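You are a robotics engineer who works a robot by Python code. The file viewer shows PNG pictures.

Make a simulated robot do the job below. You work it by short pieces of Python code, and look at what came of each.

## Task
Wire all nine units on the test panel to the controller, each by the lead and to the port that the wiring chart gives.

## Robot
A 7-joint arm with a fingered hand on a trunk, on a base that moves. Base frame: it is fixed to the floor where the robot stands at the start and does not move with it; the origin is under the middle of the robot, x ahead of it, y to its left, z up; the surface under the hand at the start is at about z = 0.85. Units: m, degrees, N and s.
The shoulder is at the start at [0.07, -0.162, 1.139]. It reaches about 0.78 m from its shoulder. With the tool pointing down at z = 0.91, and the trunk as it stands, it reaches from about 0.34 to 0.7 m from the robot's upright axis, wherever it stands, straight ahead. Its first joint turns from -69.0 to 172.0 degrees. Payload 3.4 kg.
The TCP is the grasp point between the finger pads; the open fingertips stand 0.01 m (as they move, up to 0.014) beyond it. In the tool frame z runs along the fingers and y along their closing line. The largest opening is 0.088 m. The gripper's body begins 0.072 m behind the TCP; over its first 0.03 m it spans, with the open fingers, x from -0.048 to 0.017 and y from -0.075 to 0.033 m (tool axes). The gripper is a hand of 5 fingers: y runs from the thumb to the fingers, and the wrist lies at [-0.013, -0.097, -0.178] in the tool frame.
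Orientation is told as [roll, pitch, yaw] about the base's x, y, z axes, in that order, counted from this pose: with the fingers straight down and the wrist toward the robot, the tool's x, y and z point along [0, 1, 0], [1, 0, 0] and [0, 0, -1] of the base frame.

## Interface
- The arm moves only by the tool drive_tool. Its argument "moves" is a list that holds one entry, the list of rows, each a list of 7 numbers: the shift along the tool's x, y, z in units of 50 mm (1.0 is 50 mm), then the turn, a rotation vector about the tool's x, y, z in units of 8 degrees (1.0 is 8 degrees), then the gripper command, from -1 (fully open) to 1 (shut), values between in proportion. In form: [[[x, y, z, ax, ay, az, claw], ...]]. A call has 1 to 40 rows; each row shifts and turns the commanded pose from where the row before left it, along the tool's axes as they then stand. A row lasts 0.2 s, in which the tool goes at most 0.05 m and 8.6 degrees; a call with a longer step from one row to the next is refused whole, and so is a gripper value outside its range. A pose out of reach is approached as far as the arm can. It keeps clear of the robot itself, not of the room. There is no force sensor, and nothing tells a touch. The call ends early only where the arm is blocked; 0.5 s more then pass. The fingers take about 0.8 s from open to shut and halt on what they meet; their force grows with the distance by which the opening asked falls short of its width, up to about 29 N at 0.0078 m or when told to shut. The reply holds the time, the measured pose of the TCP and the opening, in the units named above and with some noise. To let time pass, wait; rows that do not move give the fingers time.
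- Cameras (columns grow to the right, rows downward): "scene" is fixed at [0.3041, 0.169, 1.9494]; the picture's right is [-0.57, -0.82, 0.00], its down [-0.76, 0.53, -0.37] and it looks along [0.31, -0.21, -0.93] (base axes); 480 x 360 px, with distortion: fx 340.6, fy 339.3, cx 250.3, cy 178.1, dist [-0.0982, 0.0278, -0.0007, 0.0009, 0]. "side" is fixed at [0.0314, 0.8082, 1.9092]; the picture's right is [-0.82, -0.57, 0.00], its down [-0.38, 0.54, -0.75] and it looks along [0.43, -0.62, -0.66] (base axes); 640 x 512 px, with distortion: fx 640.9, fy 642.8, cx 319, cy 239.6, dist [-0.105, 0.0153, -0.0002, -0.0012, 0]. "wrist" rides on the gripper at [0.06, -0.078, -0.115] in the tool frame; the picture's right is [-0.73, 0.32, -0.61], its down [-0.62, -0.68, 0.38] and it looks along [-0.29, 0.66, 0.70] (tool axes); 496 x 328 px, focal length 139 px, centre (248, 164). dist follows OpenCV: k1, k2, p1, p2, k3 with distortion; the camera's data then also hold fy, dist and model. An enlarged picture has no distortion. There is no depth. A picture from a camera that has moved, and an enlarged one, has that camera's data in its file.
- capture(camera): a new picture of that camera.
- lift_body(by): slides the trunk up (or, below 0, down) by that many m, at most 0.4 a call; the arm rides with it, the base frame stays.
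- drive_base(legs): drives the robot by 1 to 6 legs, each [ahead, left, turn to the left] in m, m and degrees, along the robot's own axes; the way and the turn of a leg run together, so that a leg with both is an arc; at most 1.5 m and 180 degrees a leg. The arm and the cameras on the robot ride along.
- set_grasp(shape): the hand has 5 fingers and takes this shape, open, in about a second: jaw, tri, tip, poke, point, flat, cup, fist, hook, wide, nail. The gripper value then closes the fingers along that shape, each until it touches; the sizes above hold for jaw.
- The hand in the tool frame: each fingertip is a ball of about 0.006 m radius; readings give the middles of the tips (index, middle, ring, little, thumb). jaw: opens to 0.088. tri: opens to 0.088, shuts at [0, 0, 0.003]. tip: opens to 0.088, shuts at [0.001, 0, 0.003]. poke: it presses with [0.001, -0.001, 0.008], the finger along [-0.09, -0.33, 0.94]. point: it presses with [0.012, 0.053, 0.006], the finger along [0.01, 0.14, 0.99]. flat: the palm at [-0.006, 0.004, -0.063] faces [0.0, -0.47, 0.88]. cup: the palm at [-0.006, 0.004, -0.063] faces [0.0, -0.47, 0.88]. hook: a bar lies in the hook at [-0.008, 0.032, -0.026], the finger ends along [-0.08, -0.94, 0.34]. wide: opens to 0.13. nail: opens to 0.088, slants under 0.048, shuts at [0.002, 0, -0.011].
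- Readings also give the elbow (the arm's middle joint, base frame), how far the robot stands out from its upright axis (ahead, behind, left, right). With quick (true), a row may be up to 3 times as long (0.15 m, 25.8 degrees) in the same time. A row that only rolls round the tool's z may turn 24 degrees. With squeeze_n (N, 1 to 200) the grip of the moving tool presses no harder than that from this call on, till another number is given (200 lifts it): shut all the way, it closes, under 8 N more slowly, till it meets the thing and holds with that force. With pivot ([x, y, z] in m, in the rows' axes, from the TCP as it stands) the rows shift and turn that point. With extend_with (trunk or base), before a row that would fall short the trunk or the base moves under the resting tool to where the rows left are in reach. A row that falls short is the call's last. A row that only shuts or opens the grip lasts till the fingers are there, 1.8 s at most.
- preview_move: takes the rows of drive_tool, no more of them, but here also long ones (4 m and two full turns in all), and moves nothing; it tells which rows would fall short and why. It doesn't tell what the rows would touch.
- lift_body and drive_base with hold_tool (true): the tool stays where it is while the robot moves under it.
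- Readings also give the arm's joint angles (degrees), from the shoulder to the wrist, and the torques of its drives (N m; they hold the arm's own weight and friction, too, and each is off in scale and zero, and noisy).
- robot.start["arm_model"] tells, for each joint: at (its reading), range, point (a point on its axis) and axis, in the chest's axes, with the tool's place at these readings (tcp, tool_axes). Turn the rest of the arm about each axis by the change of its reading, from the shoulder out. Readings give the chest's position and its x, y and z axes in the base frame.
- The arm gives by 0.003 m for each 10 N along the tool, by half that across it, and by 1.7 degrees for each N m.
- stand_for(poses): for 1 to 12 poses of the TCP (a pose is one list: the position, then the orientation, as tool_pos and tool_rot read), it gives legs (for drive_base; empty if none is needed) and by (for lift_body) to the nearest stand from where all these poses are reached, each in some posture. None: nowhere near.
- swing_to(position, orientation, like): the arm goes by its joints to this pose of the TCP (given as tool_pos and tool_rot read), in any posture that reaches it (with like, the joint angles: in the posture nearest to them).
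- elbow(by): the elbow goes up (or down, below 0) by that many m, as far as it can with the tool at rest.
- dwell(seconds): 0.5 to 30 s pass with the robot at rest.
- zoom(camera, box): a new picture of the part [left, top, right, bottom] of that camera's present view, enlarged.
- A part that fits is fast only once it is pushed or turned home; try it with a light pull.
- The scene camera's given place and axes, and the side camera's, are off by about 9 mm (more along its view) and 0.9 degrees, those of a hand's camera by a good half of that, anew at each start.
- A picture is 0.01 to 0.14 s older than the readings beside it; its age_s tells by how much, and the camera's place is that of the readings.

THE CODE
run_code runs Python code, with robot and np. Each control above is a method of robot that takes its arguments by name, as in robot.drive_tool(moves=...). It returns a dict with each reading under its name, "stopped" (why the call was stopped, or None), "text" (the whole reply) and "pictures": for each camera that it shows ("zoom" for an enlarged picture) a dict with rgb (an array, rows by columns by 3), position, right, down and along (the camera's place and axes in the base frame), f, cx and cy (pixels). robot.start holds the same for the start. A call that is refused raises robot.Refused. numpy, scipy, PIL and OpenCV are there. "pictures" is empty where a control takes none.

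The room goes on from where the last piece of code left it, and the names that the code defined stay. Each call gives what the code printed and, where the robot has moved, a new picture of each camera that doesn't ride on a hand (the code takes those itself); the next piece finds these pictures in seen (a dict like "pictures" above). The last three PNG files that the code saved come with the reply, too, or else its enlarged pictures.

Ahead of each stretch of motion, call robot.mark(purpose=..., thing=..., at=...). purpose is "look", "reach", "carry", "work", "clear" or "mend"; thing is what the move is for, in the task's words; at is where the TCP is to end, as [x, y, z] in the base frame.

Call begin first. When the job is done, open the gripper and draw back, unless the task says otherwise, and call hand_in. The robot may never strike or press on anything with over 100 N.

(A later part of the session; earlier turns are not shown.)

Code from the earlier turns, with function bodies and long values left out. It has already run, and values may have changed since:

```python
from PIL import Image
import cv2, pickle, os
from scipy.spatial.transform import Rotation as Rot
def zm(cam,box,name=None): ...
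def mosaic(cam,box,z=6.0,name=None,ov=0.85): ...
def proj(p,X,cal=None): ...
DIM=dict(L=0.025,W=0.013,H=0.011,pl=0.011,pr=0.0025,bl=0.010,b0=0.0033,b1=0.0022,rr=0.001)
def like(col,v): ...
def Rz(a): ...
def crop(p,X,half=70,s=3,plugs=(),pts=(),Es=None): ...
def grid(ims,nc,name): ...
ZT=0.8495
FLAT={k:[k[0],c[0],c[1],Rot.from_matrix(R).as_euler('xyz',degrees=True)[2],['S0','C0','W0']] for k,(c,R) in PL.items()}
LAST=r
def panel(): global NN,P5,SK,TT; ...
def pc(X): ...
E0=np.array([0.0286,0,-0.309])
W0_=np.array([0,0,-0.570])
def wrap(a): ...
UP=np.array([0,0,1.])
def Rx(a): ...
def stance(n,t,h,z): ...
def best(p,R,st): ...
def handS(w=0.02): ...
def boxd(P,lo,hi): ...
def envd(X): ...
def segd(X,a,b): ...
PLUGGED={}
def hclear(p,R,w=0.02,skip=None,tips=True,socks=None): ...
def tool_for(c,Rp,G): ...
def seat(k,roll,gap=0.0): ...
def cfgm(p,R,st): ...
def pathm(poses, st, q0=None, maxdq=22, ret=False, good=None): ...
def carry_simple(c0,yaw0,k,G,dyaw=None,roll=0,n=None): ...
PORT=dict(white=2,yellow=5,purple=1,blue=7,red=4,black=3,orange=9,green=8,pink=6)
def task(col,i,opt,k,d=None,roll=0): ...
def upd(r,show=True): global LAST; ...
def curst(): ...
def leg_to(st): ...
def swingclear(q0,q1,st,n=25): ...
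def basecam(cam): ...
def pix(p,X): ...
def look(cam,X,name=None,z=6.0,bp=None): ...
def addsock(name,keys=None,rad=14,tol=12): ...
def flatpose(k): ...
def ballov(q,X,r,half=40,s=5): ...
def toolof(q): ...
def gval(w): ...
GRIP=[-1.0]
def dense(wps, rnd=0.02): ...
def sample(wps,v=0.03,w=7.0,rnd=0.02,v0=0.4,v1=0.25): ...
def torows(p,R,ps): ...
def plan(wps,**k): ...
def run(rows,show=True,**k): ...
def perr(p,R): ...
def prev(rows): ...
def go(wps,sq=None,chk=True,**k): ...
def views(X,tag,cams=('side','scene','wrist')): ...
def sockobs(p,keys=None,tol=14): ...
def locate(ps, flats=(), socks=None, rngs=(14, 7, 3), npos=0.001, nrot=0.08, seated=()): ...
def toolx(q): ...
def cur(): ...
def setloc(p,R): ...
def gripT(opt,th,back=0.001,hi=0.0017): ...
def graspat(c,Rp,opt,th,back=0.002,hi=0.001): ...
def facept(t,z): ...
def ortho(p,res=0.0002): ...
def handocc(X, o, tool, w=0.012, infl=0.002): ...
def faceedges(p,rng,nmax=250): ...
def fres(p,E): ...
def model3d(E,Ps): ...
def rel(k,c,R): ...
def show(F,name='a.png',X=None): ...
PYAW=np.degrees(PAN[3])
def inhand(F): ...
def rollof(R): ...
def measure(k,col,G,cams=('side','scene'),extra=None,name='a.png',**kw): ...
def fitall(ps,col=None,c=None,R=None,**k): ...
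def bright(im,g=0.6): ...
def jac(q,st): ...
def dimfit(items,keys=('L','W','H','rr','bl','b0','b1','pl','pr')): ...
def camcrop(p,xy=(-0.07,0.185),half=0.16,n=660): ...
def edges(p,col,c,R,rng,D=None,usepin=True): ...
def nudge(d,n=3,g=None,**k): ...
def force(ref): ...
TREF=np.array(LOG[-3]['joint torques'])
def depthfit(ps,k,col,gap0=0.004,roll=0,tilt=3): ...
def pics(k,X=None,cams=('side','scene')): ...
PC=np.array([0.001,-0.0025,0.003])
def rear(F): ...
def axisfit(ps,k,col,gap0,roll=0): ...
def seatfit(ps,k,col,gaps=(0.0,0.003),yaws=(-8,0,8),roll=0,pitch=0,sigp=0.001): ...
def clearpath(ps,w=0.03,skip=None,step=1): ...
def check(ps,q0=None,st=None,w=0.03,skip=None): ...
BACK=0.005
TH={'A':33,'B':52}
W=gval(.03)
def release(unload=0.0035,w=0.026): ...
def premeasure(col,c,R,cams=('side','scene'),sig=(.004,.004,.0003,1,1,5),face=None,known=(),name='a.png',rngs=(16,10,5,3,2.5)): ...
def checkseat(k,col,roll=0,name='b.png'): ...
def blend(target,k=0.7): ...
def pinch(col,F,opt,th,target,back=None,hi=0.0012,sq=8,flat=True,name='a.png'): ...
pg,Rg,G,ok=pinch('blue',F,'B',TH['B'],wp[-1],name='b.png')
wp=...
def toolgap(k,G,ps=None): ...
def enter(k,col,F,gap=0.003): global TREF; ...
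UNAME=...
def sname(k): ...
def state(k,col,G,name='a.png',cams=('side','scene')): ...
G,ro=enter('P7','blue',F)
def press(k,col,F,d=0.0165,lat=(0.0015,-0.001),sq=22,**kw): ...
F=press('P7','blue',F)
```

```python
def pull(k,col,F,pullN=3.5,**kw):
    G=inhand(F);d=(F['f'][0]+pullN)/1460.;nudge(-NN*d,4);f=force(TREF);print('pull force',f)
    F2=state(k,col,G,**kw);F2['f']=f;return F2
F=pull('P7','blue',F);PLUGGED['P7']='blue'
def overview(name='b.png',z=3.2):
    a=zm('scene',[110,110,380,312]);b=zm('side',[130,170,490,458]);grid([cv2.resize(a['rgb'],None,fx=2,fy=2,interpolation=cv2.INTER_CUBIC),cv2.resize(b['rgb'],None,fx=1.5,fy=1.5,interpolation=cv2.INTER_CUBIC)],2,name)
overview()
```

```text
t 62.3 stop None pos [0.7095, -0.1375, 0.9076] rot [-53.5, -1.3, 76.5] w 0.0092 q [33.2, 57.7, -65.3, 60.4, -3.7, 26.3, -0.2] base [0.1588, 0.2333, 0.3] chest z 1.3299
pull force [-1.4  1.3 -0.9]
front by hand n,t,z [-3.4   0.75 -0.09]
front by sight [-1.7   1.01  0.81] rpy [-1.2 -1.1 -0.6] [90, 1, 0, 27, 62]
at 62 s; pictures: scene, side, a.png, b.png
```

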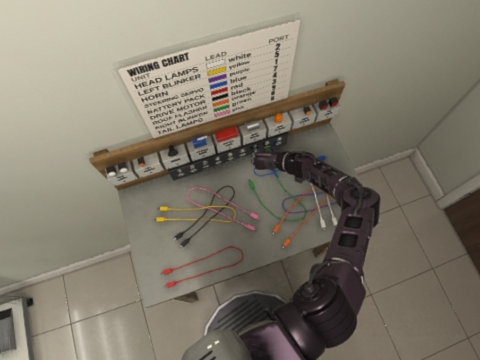

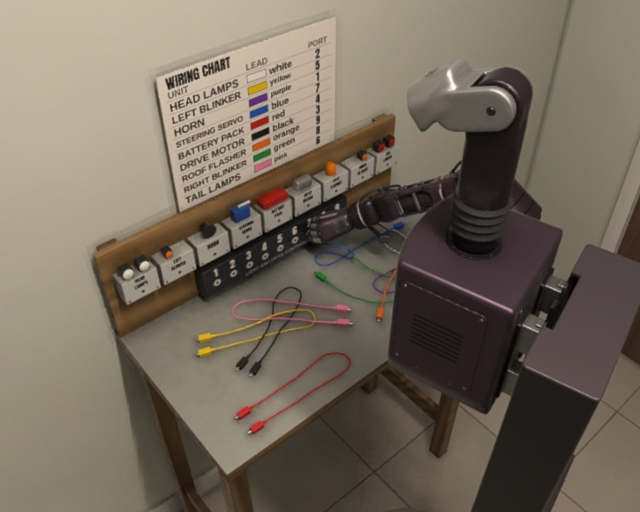

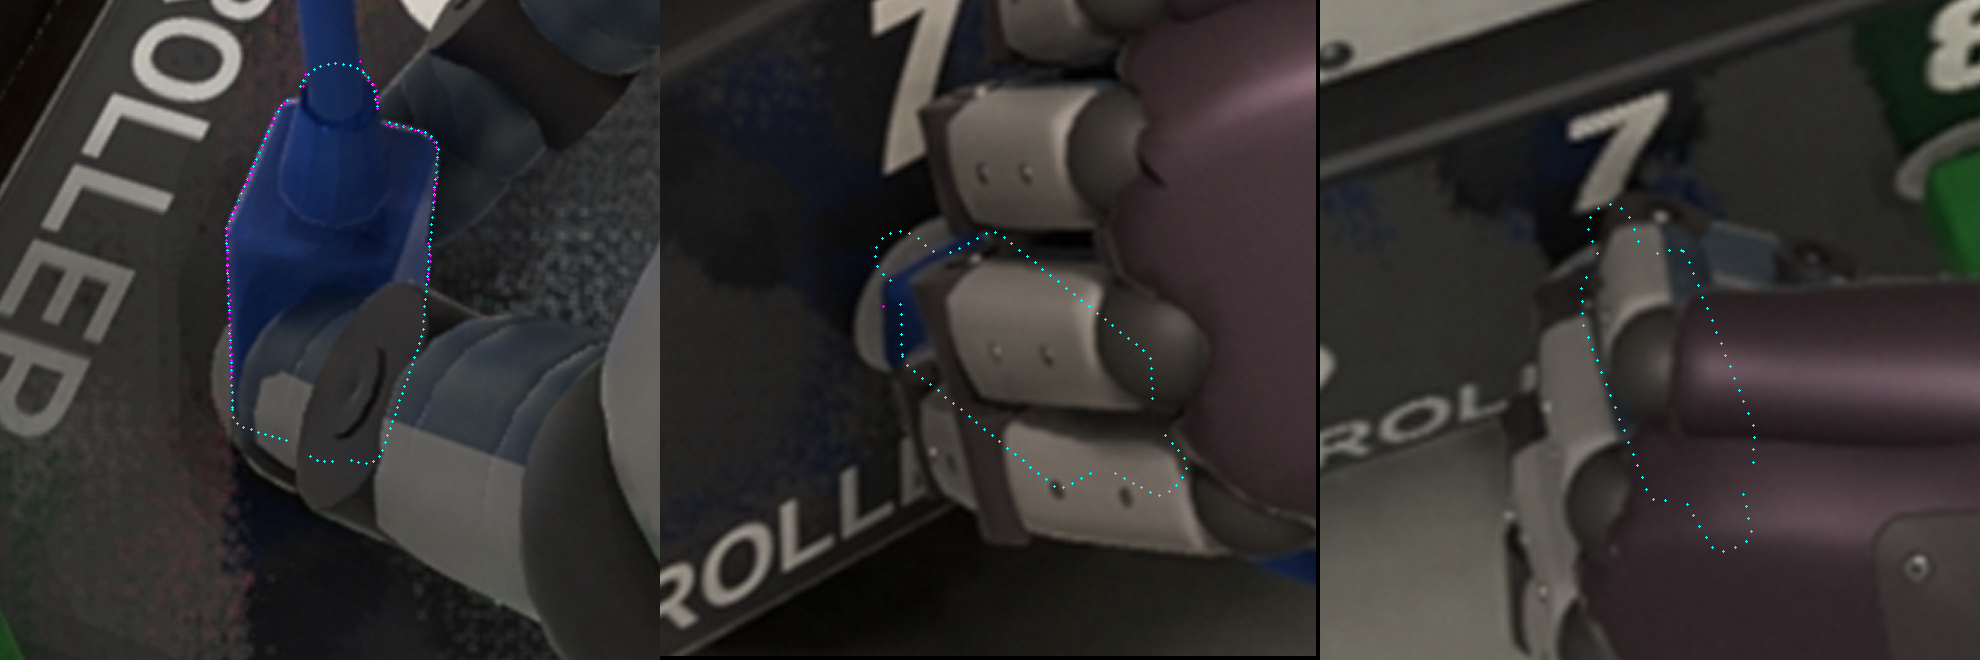

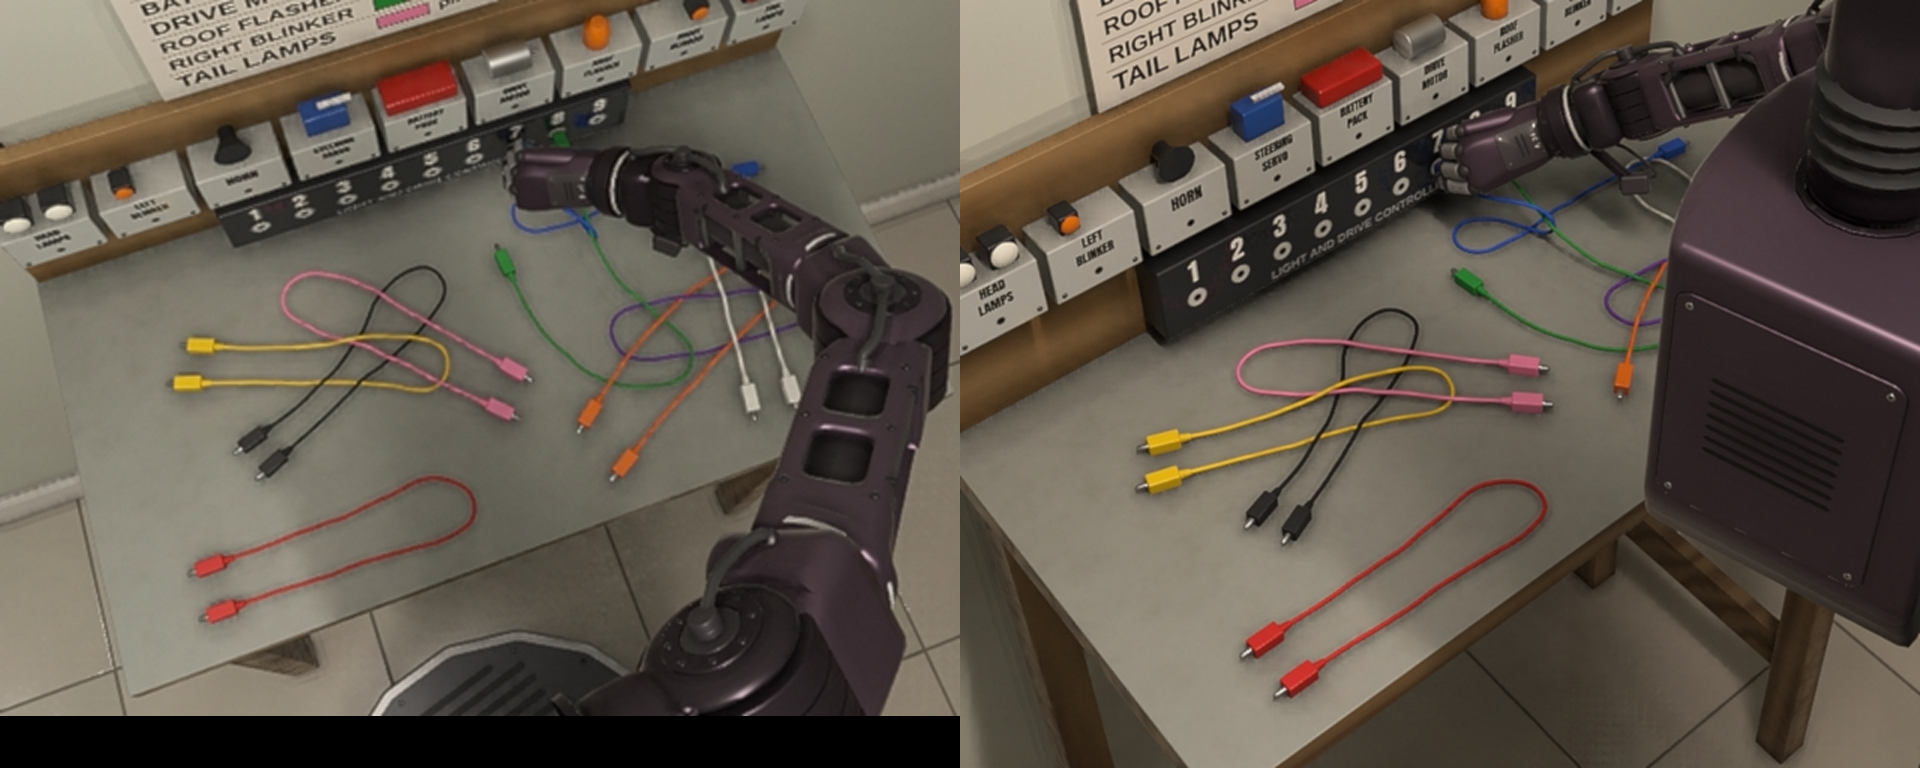

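```python
def task2(c0,yaw0,k,opt,d=None,roll=0,th=None):return carry_simple(c0,yaw0,k,gripT(opt,th or TH[opt],BACK),d,roll)
def ftask(col,i,opt,d=None,roll=0):v=FLAT[col,i];return task2(np.array([v[1],v[2],ZT+.0058]),v[3],'P%d'%PORT[col],opt,d,roll)
def smap(T,ts=np.arange(-0.5,0.41,0.1),hs=(-15,15,45),zs=(1.2,1.33,1.42),n=-0.64,thr=12):
    for h in hs:
        for z in zs:
            L=[]
            for k,P in T.items():
                M=[pathm(P,stance(n,t,h,z),maxdq=30) for t in ts]
                if max(M)>thr:L.append('   %-24s'%(k,)+' '.join('%3d'%m if m>0 else '  .' for m in M))
            if L:print('h %3d z %.2f %-13s'%(h,z,'')+' '.join('%3d'%round(t*10) for t in ts));print('\n'.join(L))
T={'white A r0':ftask('white',0,'A'),'white A r45':ftask('white',0,'A',roll=45),'white A r70':ftask('white',0,'A',roll=70),'white B r-35':ftask('white',0,'B',roll=-35),'white B+190 r-35':ftask('white',0,'B',190,-35),
'orange A r0':ftask('orange',0,'A'),'orange A r45':ftask('orange',0,'A',roll=45),'orange B':ftask('orange',0,'B'),'pink B':ftask('pink',0,'B'),'pink B r-15':ftask('pink',0,'B',roll=-15),
'purple B':ftask('purple',0,'B'),'red B':ftask('red',1,'B'),'black A r15':ftask('black',0,'A',roll=15),'yellow A r15':ftask('yellow',0,'A',roll=15),'black B':ftask('black',1,'B'),'yellow B':ftask('yellow',1,'B')}
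smap(T)
```

```text
h -15 z 1.20               -5  -4  -3  -2  -1   0   1   2   3   4
   orange A r0               .   .  24  14   4   1   2   .   .   .
   orange A r45              .   .   .  26  27  22  23  17   .   .
   purple B                  .   .  42  29  12   0   .   .   .   .
   red B                     .  14  24  26  12   .   .   .   .   .
   black A r15              28  14  17  14   4   .   .   .   .   .
   yellow A r15              .  25  13  12   6   .   .   .   .   .
h -15 z 1.33               -5  -4  -3  -2  -1   0   1   2   3   4
   orange A r0               .   .   .   .  14   4   .   .   .   .
   orange A r45              .   .   .   .  15  27  20   .   .   .
   purple B                  .   .   .  23   .   .   .   .   .   .
   red B                     .   .   .  17   .   .   .   .   .   .
   black A r15               .  22  12   7   .   .   .   .   .   .
   yellow A r15              .   .  20  12   .   .   .   .   .   .
h  15 z 1.20               -5  -4  -3  -2  -1   0   1   2   3   4
   orange A r0               .   4  19  10   0   .   .   .   .   .
   orange A r45              .   .  13  15  16   6   5   8   1   5
   orange B                  .   .   .   .   .   3  10  12   6   .
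   purple B                  .   .  29  19  12   5   .   .   .   .
   red B                     .   8  25  27  28  30   7   .   .   .
   black A r15              19  10  10   7   6   8   4   .   .   .
   yellow A r15             34  22   8   0   7   8   .   .   .   .
   yellow B                  .   1  13  22  24   .   .   .   .   .
h  15 z 1.33               -5  -4  -3  -2  -1   0   1   2   3   4
   white A r70               .   .   .   .   7  15  10   .   .   .
   orange A r0               .   .  26  27  10   .   .   .   .   .
   orange A r45              .   .   .  27  34  22  13   7   6   .
   purple B                  .   .  17  41  34  29   .   .   .   .
   red B                     .   .  32  36  37  18   .   .   .   .
   black A r15              31  17   4   .   .   .   .   .   .   .
   yellow A r15              .  29  15   3   3  10   .   .   .   .
h  15 z 1.42               -5  -4  -3  -2  -1   0   1   2   3   4
   orange A r0               .   .   .  16  27  12   3   .   .   .
   orange A r45              .   .   .   .  24  33  26  20   .   .
   purple B                  .   .   .  14  25   .   .   .   .   .
   red B                     .   .   .  26   .   .   .   .   .   .
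   black A r15               .  32  21  11   6   .   .   .   .   .
   yellow A r15              .   .  31  20   .   .   .   .   .   .
h  45 z 1.20               -5  -4  -3  -2  -1   0   1   2   3   4
   white A r70               .   .   .   .   5  15  15  13   4   .
   white B+190 r-35          .   .  14  10   8   .   .   .   .   .
   orange A r0               .   .   8  14  14   2   .   .   .   .
   orange A r45              .   .   .  14  19   4   .   .   .   .
   orange B                  .   .   .   .   .  13   .  14  22  17
   pink B r-15               .  12   9   4   .   .   .   .   .   .
   purple B                  .   .  26  17   7   1   .   .   .   .
   red B                     .  14  15  14  16  18  25  28   .   .
   black A r15              23  26  13   6   .   1   1   4   .   .
   yellow A r15             30  23  13  12   2   .   2   4   .   .
   yellow B                  .   1  16  17  29  23  22   .   .   .
h  45 z 1.33               -5  -4  -3  -2  -1   0   1   2   3   4
   white A r70               .   .   .   .   0   7  13   5   .   .
   orange A r0               .   .   2  11  16   3   .   .   .   .
   orange A r45              .   .   .  11  16  20  16   6   0   .
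   orange B                  .   .   .   .   .  14  18  20  16   .
   purple B                  .   .   .  28  22  22  13   .   .   .
   red B                     .   .  19  35  38  40  37   .   .   .
   black A r15              18  21   9   .   .   .   .   .   .   .
   yellow A r15              .  28  20  10   3   6   9   .   .   .
   yellow B                  .   .   6  18  24   .   .   .   .   .
h  45 z 1.42               -5  -4  -3  -2  -1   0   1   2   3   4
   white A r45               .   .   .   .   .  12   9   .   .   .
   white A r70               .   .   .   .   .  12  16   .   .   .
   orange A r0               .   .   .  19  23  19   6   .   .   .
   orange A r45              .   .   .   .  31  27  28  21  16   5
   purple B                  .   .   .   .  30  30  17   .   .   .
   red B                     .   .   .  36  41  28   .   .   .   .
   black A r15               .  31  27  15   6   1   .   .   .   .
   yellow A r15              .  10  33  25  14   5   .   .   .   .
at 62 s; pictures: none, as the robot has not moved
```

```python
T={}
for nm,P in {'white A':ftask('white',0,'A',roll=40),'white B':ftask('white',0,'B',roll=-30),'pink A':ftask('pink',0,'A',roll=15),'pink B':ftask('pink',0,'B',roll=-10),'pink1 B':ftask('pink',1,'B',roll=-10)}.items():
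    T[nm+' pick']=P[:2]
    if '1' not in nm:T[nm+' ins']=P[-2:]
smap(T,hs=(-15,15,45),zs=(1.2,1.33,1.44),n=-0.62)
```

```text
h -15 z 1.20               -5  -4  -3  -2  -1   0   1   2   3   4
   white A pick              .   .   .   .   5  18  27  33  30  13
   white A ins              36  33  29  26  15   .   .   .   .   .
   white B ins              49  48  42  35  19   .   .   .   .   .
   pink A ins                .  31  22  17  14  10   .   .   .   .
   pink B ins                .   .  45  55  50  38  23   4   .   .
h -15 z 1.33               -5  -4  -3  -2  -1   0   1   2   3   4
   white A pick              .   .   .   .   0  18  28  33  23   3
   white A ins               .  36  35  25   7   .   .   .   .   .
   white B ins              22  43  40  27  11   .   .   .   .   .
   pink A ins                .   .  26  23  17   5   .   .   .   .
   pink B ins                .   .   .  34  40  30  14   .   .   .
h  15 z 1.20               -5  -4  -3  -2  -1   0   1   2   3   4
   white A pick              .   .   .   .  13  17  26  22  27  38
   white A ins              33  31  24  20  18  19  18   .   .   .
   white B pick              .   .  22  25  17   6   .   .   .   .
   white B ins              49  35  28  27  25  24  22   .   .   .
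   pink A ins               39  34  22  10   6   6   8   7   .   .
   pink B pick              28  17   6   .   .   .   .   .   .   .
   pink B ins                .  29  41  40  31  29  34  32  28   .
   pink1 B pick             24  13   0   .   .   .   .   .   .   .
h  15 z 1.33               -5  -4  -3  -2  -1   0   1   2   3   4
   white A pick              .   .   .   .  13  29  39  42  46  42
   white A ins              46  30  20  21  25  24   .   .   .   .
   white B pick              .   .   .  17  17   8   0   .   .   .
   white B ins              51  54  47  39  32  30   9   .   .   .
   pink A ins                .  35  22  16  12  10  10   .   .   .
   pink B pick              30  19   8   0   .   .   .   .   .   .
   pink B ins                .   .  39  60  51  49  46  39  16   .
   pink1 B pick             24  13   3   .   .   .   .   .   .   .
h  15 z 1.44               -5  -4  -3  -2  -1   0   1   2   3   4
   white A pick              .   .   .   .   .  16  33  41  38  14
   white A ins               .  31  31  24  23   .   .   .   .   .
   white B ins               .  35  46  46  35   .   .   .   .   .
   pink A ins                .   .  28  27  19  19   .   .   .   .
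   pink B ins                .   .   .  18  37  40  32   .   .   .
   pink1 B pick              .  18   8   2   .   .   .   .   .   .
h  45 z 1.20               -5  -4  -3  -2  -1   0   1   2   3   4
   white A pick              .   .   .   .   7  25  22  13  12  18
   white A ins              35  29  24  18  16  12  15  17   .   .
   white B pick              .   .  18  22  24  23  17   9   .   .
   white B ins              34  30  21  15  17  16  17  22   .   .
   pink A ins               28  35  29  25  19  14   3   3   3   .
   pink B pick              36  37  27  17   9   2   .   .   .   .
   pink B ins                .   9  27  33  25  18  18  24  23  28
   pink1 B pick             34  24  16  11   1   .   .   .   .   .
h  45 z 1.33               -5  -4  -3  -2  -1   0   1   2   3   4
   white A pick              .   .   .   .   5  27  41  33  32  38
   white A ins              26  48  22  24  24  22  21  24   .   .
   white B pick              .   .   .  16  16  16  13   7   2   .
   white B ins              29  31  33  35  27  23  25  28   .   .
   pink A pick               .   .   .   6  11  14  13   .   .   .
   pink A ins                .  30  25  29  20  12   7   9   9   .
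   pink B pick              38  35  26  17  10   6   .   .   .   .
   pink B ins                .   .  25  30  35  39  39  37  35  35
   pink1 B pick             38  28  19  10   4   0   .   .   .   .
h  45 z 1.44               -5  -4  -3  -2  -1   0   1   2   3   4
   white A pick              .   .   .   .   .  10  33  47  56  50
   white A ins               .  38  47  39  35  31  21   .   .   .
   white B ins               .  39  54  53  45  40  22   .   .   .
   pink A ins                .   .  35  31  26  20  17  16   .   .
   pink B pick               .   .  29  21  16   .   .   .   .   .
   pink B ins                .   .   .  22  47  56  56  47  24   .
   pink1 B pick              .  30  21  14   9   .   .   .   .   .
at 62 s; pictures: none, as the robot has not moved
```

```python
def refit(key,c=None,R=None,cams=('scene','side'),rngs=(14,8,4,2.5),flat=True):
    if c is None:c,R=flatpose(key)
    ps=[look(cm,c) for cm in cams];F=fitall(ps,key[0],c,R,sig=(.008,.008,.0003,1,1,15) if flat else (.006,.006,.003,20,10,15),rngs=rngs,quiet=True)
    e=Rot.from_matrix(F['R']).as_euler('xyz',degrees=True);print(key,'n,t,z',pc(F['c']).round(4),'rpy',e.round(1),'rel yaw %.0f'%wrap(e[2]-PYAW),'moved',round(np.linalg.norm(F['c']-c)*1e3,1),[len(E) for p,E in F['Es']])
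    NOW[key]=(F['c'],Rz(e[2]) if flat else F['R']);return [crop(p,F['c'],60,2.5,[(F['c'],F['R'])]) for p in ps]
NOW={k:flatpose(k) for k in FLAT}
grid(refit(('orange',0))+refit(('orange',1))+refit(('white',0)),6,'a.png')
def turnwps(a,b,dyaw,n=None,lift=0.0):
    # way from pose a to pose b turning dyaw about the vertical, the rest of the turn spread evenly
    Rr=(Rz(dyaw)@a[1]).T@b[1];w=Rot.from_matrix(Rr).as_rotvec();n=n or max(2,int(abs(dyaw)/25)+1)
    return [(a[0]+(b[0]-a[0])*s+UP*lift*4*s*(1-s),Rz(dyaw*s)@a[1]@Rot.from_rotvec(w*s).as_matrix()) for s in np.linspace(0,1,n+1)[1:]]
def heading(R):a=R@np.array([0,.6,.8]);return np.degrees(np.arctan2(a[1],a[0]))
p,R=cur();co,Ro=NOW['orange',0];pg,Rg,G=graspat(co,Ro,'A',TH['A'],BACK,0.0012)
a=(p+NN*.002-NN*.035+UP*.045,R);b=(pg+UP*.07,Rg);print(heading(R),heading(Rg))
wp=[(*a,W)]+turnwps(a,b,wrap(heading(Rg)-heading(R)),lift=0.03)+[(pg+UP*.018,Rg)]
ps,rows=plan(wp);qs=check(ps,skip='P7');print(prev(rows))
pa,Ra=tool_for(*seat('P9',40,0.019),G);a2=(pg+UP*.05,Rg);b2=(pa-NN*.035+UP*.02,Ra)
wp2=[(pg,Rg,1),a2]+turnwps(a2,b2,wrap(heading(Ra)-heading(Rg)))+[(pa-NN*.015,Ra),(pa,Ra),tool_for(*seat('P9',40,-0.004),G)]
ps2=sample(wp2,v=.025);check(ps2,qs[-1] if qs is not None else None,w=0.012)
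allp=ps[1::2]+[ps[-1]]+ps2[::2]+[ps2[-1]];print(len(allp),prev(torows(p,R,allp)))
```

```text
('orange', 0) n,t,z [-0.2936  0.0577  0.8586] rpy [ -0.1  -0.  142.5] rel yaw 158 moved 7.0 [5, 8]
('orange', 1) n,t,z [-0.3259  0.0787  0.8586] rpy [ -0.8  -0.1 104.8] rel yaw 120 moved 0.9 [87, 0]
('white', 0) n,t,z [-0.3084  0.2148  0.8585] rpy [ -0.1   0.3 153.1] rel yaw 168 moved 0.3 [66, 9]
29.89714776563271 88.50341524725658
rows 19 clear 0.0141 sphere 5 row 0 margin 28 [ 21.  68. -64.  81. -46.  53. 111.]
every row is in reach
Traceback (most recent call last):
  File "code54", line 5, in check
    m,qs=pathm([(p,R) for p,R,g in ps],st or curst(),q0=np.array(LAST['joint angles']) if q0 is None else q0,maxdq=25,ret=True,good=20)
         ~~~~~^^^^^^^^^^^^^^^^^^^^^^^^^^^^^^^^^^^^^^^^^^^^^^^^^^^^^^^^^^^^^^^^^^^^^^^^^^^^^^^^^^^^^^^^^^^^^^^^^^^^^^^^^^^^^^^^^^^^^^^^^
  File "code17", line 16, in pathm
    Q,m=cfgm(p,R,st)
        ~~~~^^^^^^^^
  File "code17", line 4, in cfgm
    o=IKall(p,R,st)
  File "code14", line 15, in IKall
    cs=(d*d-a1*a1-a2*a2)/(2*a1*a2)
                  ~~^~~
TypeError: can't multiply sequence by non-int of type 'tuple'
at 62 s; pictures: scene, side, a.png
```

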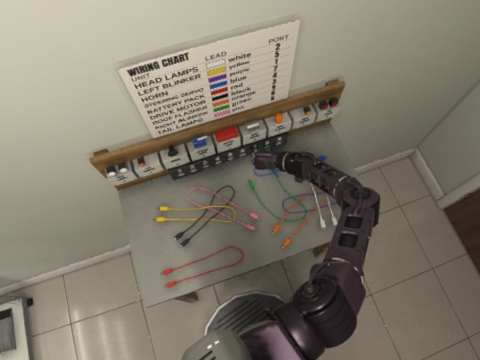

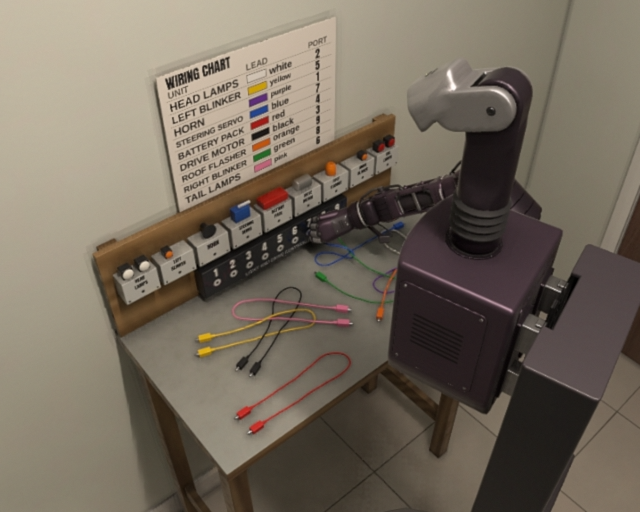

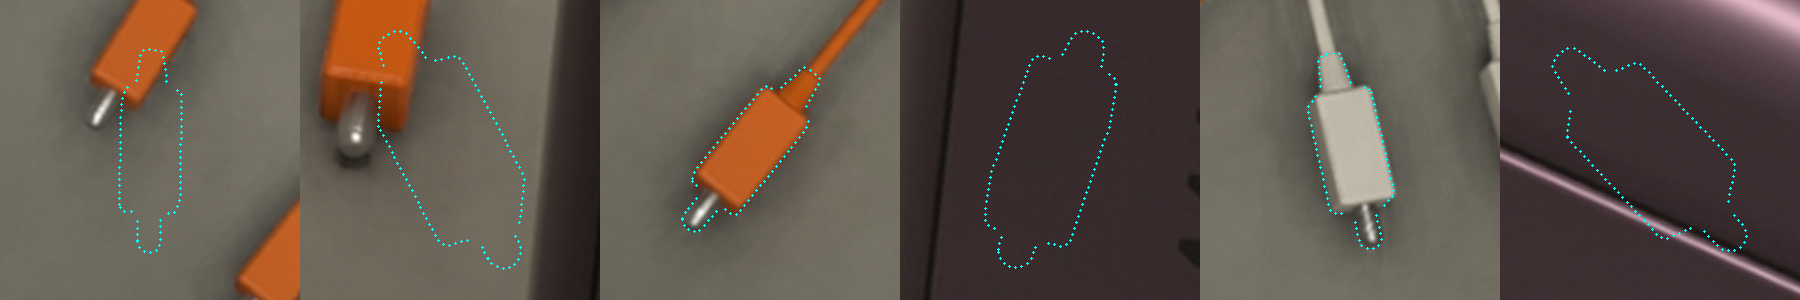

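```python
a1=np.linalg.norm(E0);a2=np.linalg.norm(W0_-E0)
def tablemap(p,z=None,res=0.001):
    z=ZT+0.008 if z is None else z;t_,n_=np.meshgrid(np.arange(-0.42,0.42,res),np.arange(0.05,-0.39,-res))
    X=P5+n_[...,None]*NN+t_[...,None]*TT;X[...,2]=z;u=proj(p,X).astype(np.float32);return cv2.remap(p['rgb'],u[...,0],u[...,1],cv2.INTER_LINEAR)
def tmpl(ang):
    y,x=np.mgrid[-30:31,-30:31];dn,dt_=-y,x;c,s=np.cos(np.radians(ang)),np.sin(np.radians(ang));a=dn*c-dt_*s;b=dn*s+dt_*c
    pos=((np.abs(a)<12)&(np.abs(b)<5.5))|((a<0)&(a>-22)&(np.abs(b)<2.2));neg=(np.abs(a-2)<22)&(np.abs(b)<11)&~((np.abs(a)<14.5)&(np.abs(b)<8))&~((a<0)&(np.abs(b)<5))
    return (pos/pos.sum()-0.8*neg/neg.sum()-0.15*((a>15)&(a<22)&(np.abs(b)<2.5))/35).astype(np.float32)
TM={a:tmpl(a) for a in range(-180,180,6)}
def survey(cols=None,name='b.png',cam='scene'):
    global SV
    SV=mosaic('scene',[110,110,385,312],z=3.0) if cam=='scene' else mosaic('side',[110,180,520,480],z=3.0);M=tablemap(SV);Lb=cv2.cvtColor(M.astype(np.float32)/255,cv2.COLOR_RGB2Lab);out={}
    big=tablemap(SV,res=0.0005)
    for col in cols or PORT:
        lk=like(col,Lb).astype(np.float32);lk[:50+2]=0;S=np.stack([cv2.filter2D(lk,-1,k) for k in TM.values()]);mx=S.max(0);out[col]=[]
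        for i in range(2):
            y,x=np.unravel_index(mx.argmax(),mx.shape);sc=mx[y,x]
            if sc<0.55:break
            ang=list(TM)[S[:,y,x].argmax()];n_,t_=0.05-y*.001,-0.42+x*.001;out[col].append((n_,t_,ang,float(sc)));mx[max(0,y-18):y+18,max(0,x-18):x+18]=0
            cv2.arrowedLine(big,(int(2*x),int(2*y)),(int(2*x-60*np.sin(np.radians(ang))),int(2*y-60*np.cos(np.radians(ang)))),(0,255,255),1)
        print(col,[(round(a,3),round(b,3),c,round(d,2)) for a,b,c,d in out[col]])
    for t_ in np.arange(-0.4,0.41,0.1):cv2.putText(big,'%.1f'%t_,(int((t_+.42)*2000)-12,875),0,0.5,(255,255,0));cv2.line(big,(int((t_+.42)*2000),850),(int((t_+.42)*2000),860),(255,255,0))
    for n_ in np.arange(-0.3,0.01,0.1):cv2.putText(big,'%.1f'%n_,(2,int((0.05-n_)*2000)+4),0,0.5,(255,255,0))
    Image.fromarray(big).save(name);return out
def ntpose(n_,t_,ang,*_):X=P5+n_*NN+t_*TT;X[2]=ZT+DIM['H']/2;return X,Rz(PYAW+ang)
D=survey()
```

```text
white [(np.float64(-0.308), np.float64(0.216), 174, 0.94), (np.float64(-0.314), np.float64(0.256), 174, 0.92)]
yellow [(np.float64(-0.112), np.float64(-0.289), 72, 0.9), (np.float64(-0.08), np.float64(-0.268), 66, 0.89)]
purple []
blue [(np.float64(-0.085), np.float64(0.313), -108, 0.86), (np.float64(-0.076), np.float64(0.124), 36, 0.59)]
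red [(np.float64(-0.327), np.float64(-0.311), 90, 0.98), (np.float64(-0.285), np.float64(-0.311), 84, 0.97)]
black [(np.float64(-0.215), np.float64(-0.231), 114, 0.96), (np.float64(-0.187), np.float64(-0.244), 108, 0.95)]
orange [(np.float64(-0.326), np.float64(0.078), 120, 1.0), (np.float64(-0.271), np.float64(0.064), 126, 1.0)]
green [(np.float64(-0.097), np.float64(0.041), 6, 1.0), (np.float64(-0.115), np.float64(0.041), 174, 0.63)]
pink [(np.float64(-0.205), np.float64(0.011), -138, 1.0), (np.float64(-0.238), np.float64(-0.014), -132, 0.99)]
at 62 s; pictures: b.png
```

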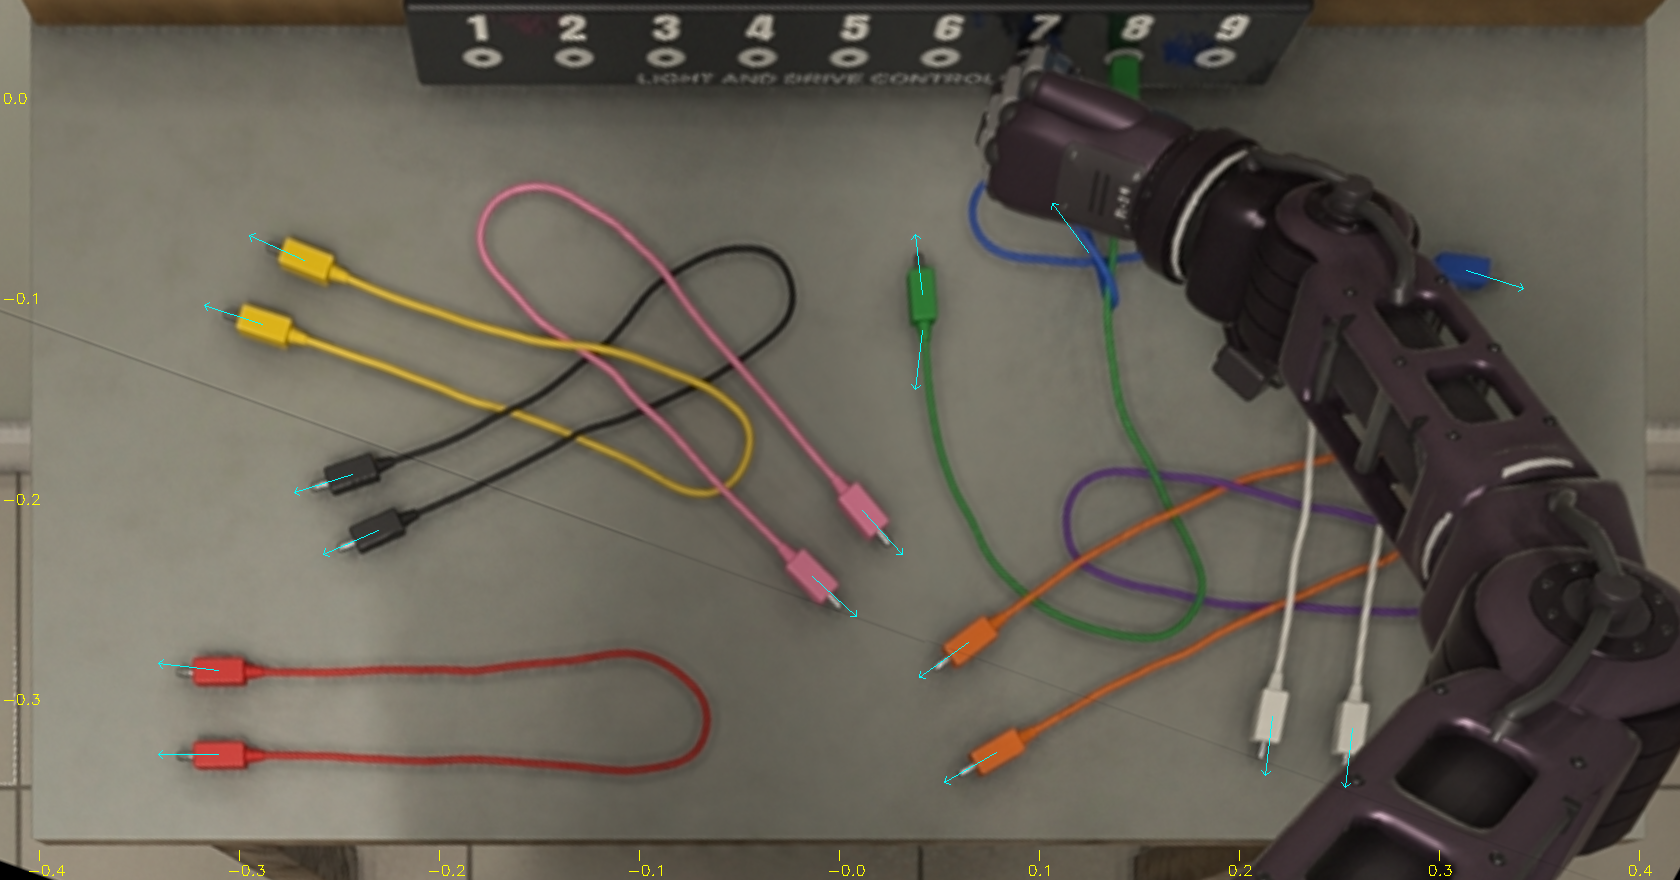

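```python
grid(refit(('orange',0),*ntpose(*D['orange'][1])),2,'b.png')
def reachplan(key,opt,th=None,dy=None,lift=0.03,out=(0.033,0.045),hover=0.07,mid=None):
    p,R=cur();c,Rp=NOW[key];pg,Rg,G=graspat(c,Rp,opt,th or TH[opt],BACK,0.0012)
    A_=(p-NN*out[0]+UP*out[1],R);B_=(pg+UP*hover,Rg)
    return [(*A_,gval(.03))]+turnwps(A_,B_,wrap(heading(Rg)-heading(R)) if dy is None else dy,lift=lift)+[(pg+UP*.018,Rg)],pg,Rg,G
def carryplan(pg,Rg,G,k,roll=0,dy=None,lift=0.0,up0=0.05,pre=(0.035,0.02),side=0.0):
    pa,Ra=tool_for(*seat(k,roll,0.019),G);A_=(pg+UP*up0,Rg);B_=(pa-NN*pre[0]+UP*pre[1]+TT*side,Ra)
    return [A_]+turnwps(A_,B_,wrap(heading(Ra)-heading(Rg)) if dy is None else dy,lift=lift)+[(pa-NN*.016+UP*.002,Ra),(pa,Ra)]
def trial(wp,pg,Rg,G,wp2,k,roll,skip=None):
    p,R=cur();ps,rows=plan(wp);qs=check(ps,skip=skip);print(prev(rows))
    ps2=sample([(pg,Rg,1)]+wp2+[tool_for(*seat(k,roll,0),G)],v=.025);check(ps2,qs[-1] if qs is not None else None,w=0.012)
    allp=ps[1::2]+[ps[-1]]+ps2[::2]+[ps2[-1]];t=prev(torows(p,R,allp));print(len(allp),t);return t.startswith('every row')
wp,pg,Rg,G=reachplan(('orange',0),'A');wp2=carryplan(pg,Rg,G,'P9',40,lift=0.015,side=0.01)
if trial(wp,pg,Rg,G,wp2,'P9',40,'P7'):
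    release(0.001);robot.mark(purpose='reach',thing='plug of the orange lead',at=[float(a) for a in pg]);go(wp)
    F=premeasure('orange',*NOW['orange',0],known=[('orange',*NOW['orange',1])]);print(F['tool'][0]-wp[-1][0]);checkseat('P7','blue',0,'c.png')
```

```text
('orange', 0) n,t,z [-0.2707  0.065   0.8585] rpy [ -1.6  -0.3 111.9] rel yaw 127 moved 1.1 [86, 111]
rows 20 clear 0.0141 sphere 5 row 0 margin 34 [-18.  60. -14.  88. -63.  42. 136.]
every row is in reach
rows 25 clear 0.0118 sphere 0 row 24 margin 30 [ 22.  53. -27.  64.  51. -51. 124.]
25 every row is in reach
t 68.6 stop None pos [0.4752, -0.0558, 0.877] rot [32.6, -0.1, 22.5] w 0.029 q [38.4, 75.5, -98.1, 88.4, 2.6, 26.1, 89.2] base [0.1585, 0.2333, 0.3] chest z 1.3311
err n,t,z mm [-2.09 -1.11 -2.69] rot [-0.26 -0.2   0.61]
cam shift [ 0.85 -1.67  1.82] sd [0.3  0.31 0.39] face [(0, None)]
plug [('wrist', 113, 0.16), ('side', 110, 0.23), ('scene', 78, 0.26)] sd [0.1  0.18 0.23 0.43 0.42 0.16]
plug moved mm [-0.1 -0.  -0.1] turned [-1.5  0.2  0.1]
[-0.0017 -0.0002 -0.0009]
P7 blue front [ 0.1   0.25 -0.29] rpy [-3.3 -0.3 -0.1] [90, 66]
at 69 s; pictures: scene, side, b.png, a.png, c.png
```

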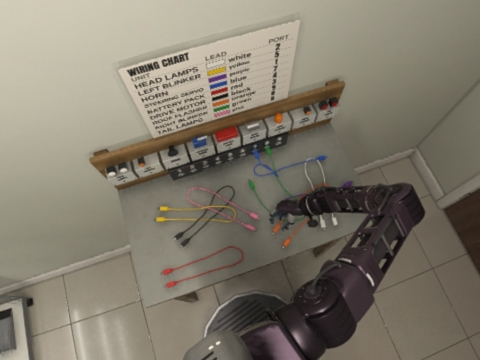

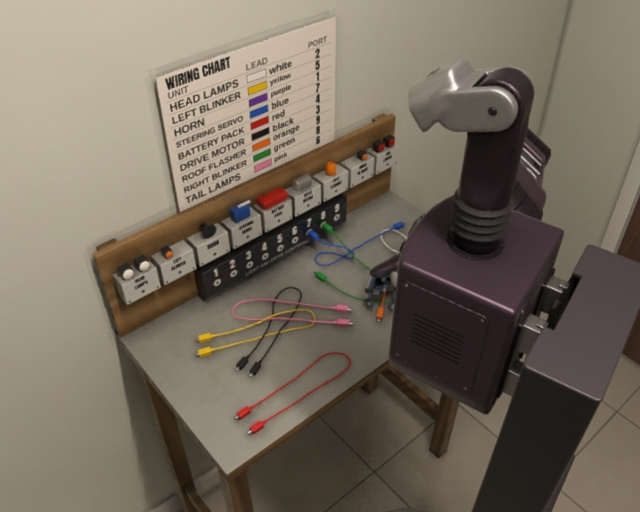

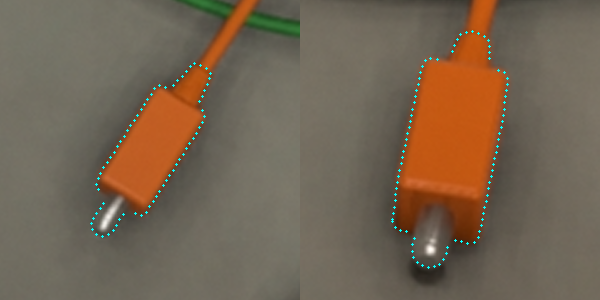

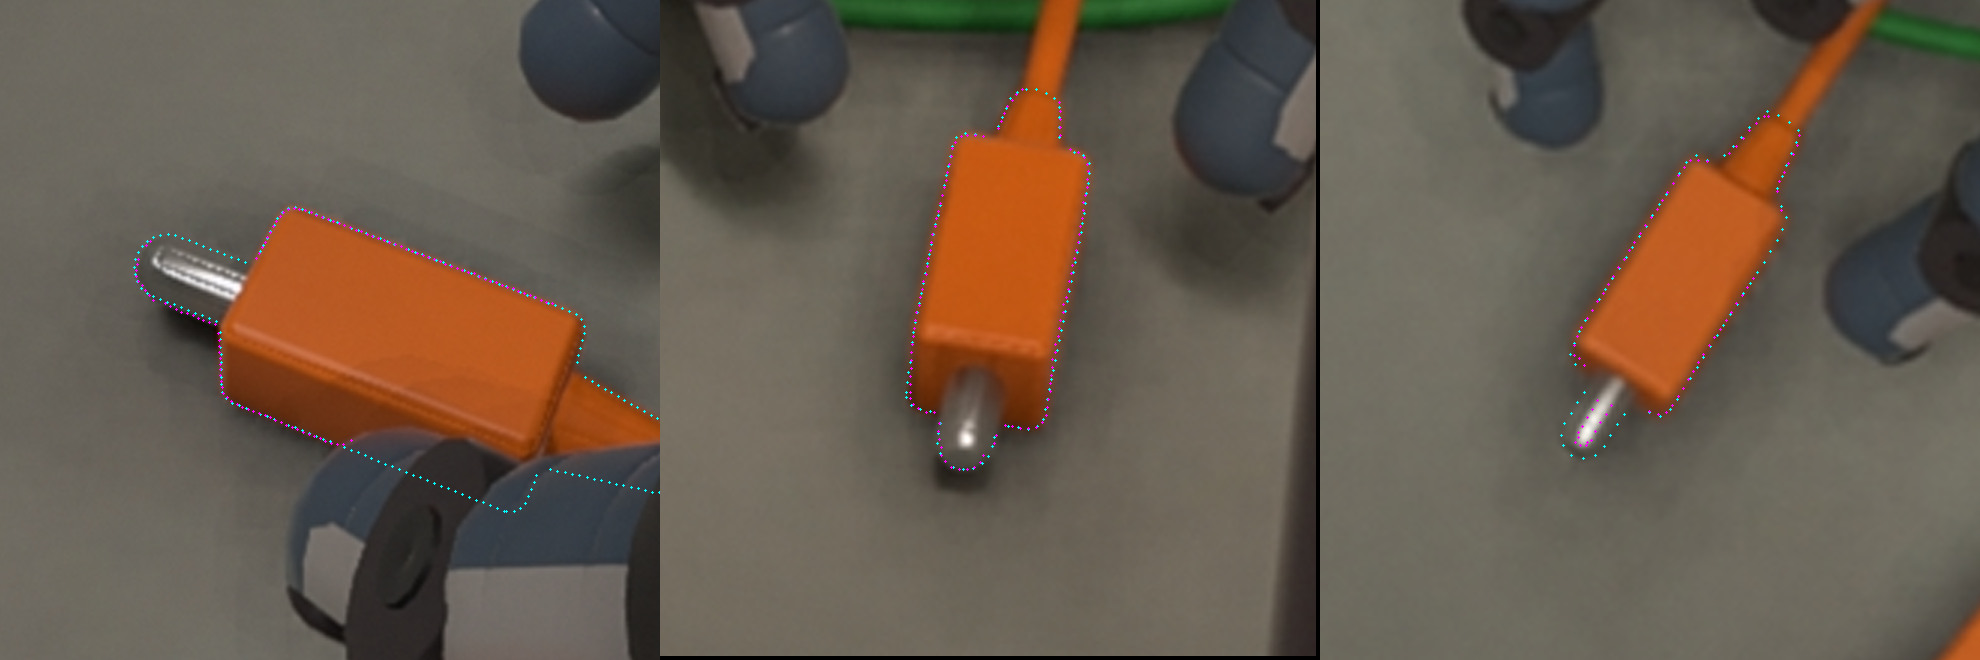

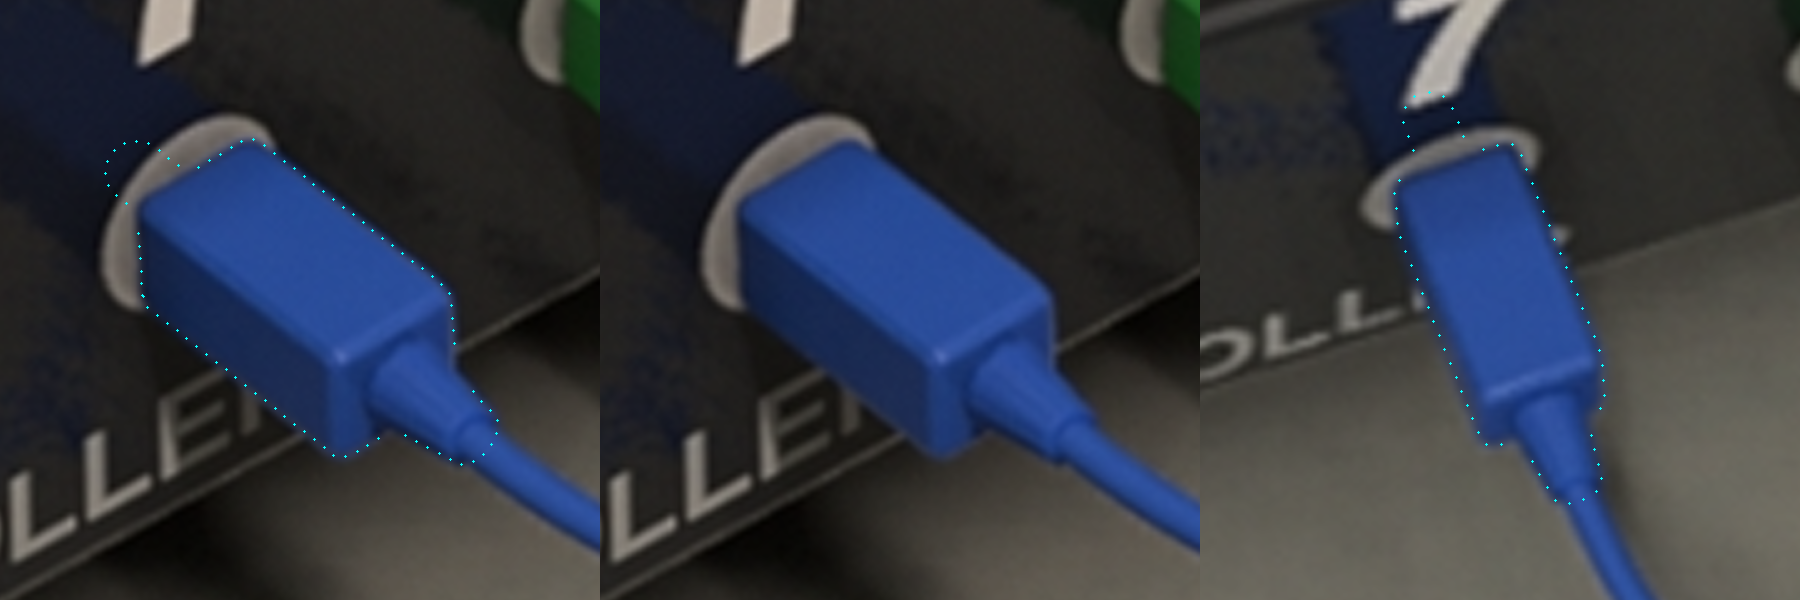

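```python
def blend(target,k=0.45):
    p,R=cur();setloc(target[0]+k*(p-target[0]),target[1]@Rot.from_rotvec(k*Rot.from_matrix(target[1].T@R).as_rotvec()).as_matrix())
PC=np.array([0.001,-0.0012,0.0027])
pg,Rg,G,ok=pinch('orange',F,'A',TH['A'],wp[-1],name='b.png')
if ok:
    robot.mark(purpose='carry',thing='plug of the orange lead to port 9',at=[float(a) for a in tool_for(*seat('P9',40),G)[0]])
    wp=carryplan(pg,Rg,G,'P9',40,lift=0.015,side=0.01);check(plan(wp,v=.022)[0],w=.012)
    if go(wp,v=.022):F=measure('P9','orange',G,extra=[SK['P9']+UP*.02-TT*.04,SK['U7']])
```

```text
t 70.3 stop None pos [0.4753, -0.0574, 0.8605] rot [32.8, -0.4, 22.0] w 0.013 q [35.5, 72.9, -96.4, 84.4, 5.3, 27.4, 86.2] base [0.1585, 0.2333, 0.3] chest z 1.33
tips [0.0008, 0.0124, 0.0043] [0.0017, -0.0148, 0.0028]
in hand vs plan mm [ 0.2  0.  -1.1] turned [-0.8  1.5 -0.5] [150]
rows 25 clear 0.0114 sphere 5 row 0 margin 13 [ 17.  58. -30.  71.  52. -46. 132.]
t 75.7 stop None pos [0.664, -0.2229, 0.9036] rot [35.0, 40.6, -104.5] w 0.005 q [56.6, 66.8, -98.3, 71.4, 63.9, -25.9, 153.5] base [0.1585, 0.2333, 0.3] chest z 1.33
err n,t,z mm [-0.71  1.7  -2.39] rot [-0.19  0.   -0.03]
cam shift [ 2.06 -0.42  1.46] sd [0.15 0.08 0.1 ] face [(339, 0.23), (439, 0.19), (323, 0.44)]
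plug [('wrist', 163, 0.31), ('side', 71, 0.34), ('scene', 51, 0.21), ('wrist', 54, 0.22), ('wrist', 0, None)] sd [0.07 0.05 0.1  0.92 0.27 0.27]
tip rel. socket n,t,z mm [-8.11  3.37  1.01] roll,pitch,yaw [43.  -2.4 -2.8]
in hand moved mm [0.29 0.17 0.3 ] turned [ 3.1 -3.7 -0.7] tips [0.0005, 0.0089, 0.004] [0.0014, -0.0123, 0.003]
at 76 s; pictures: scene, side, b.png, a.png
```

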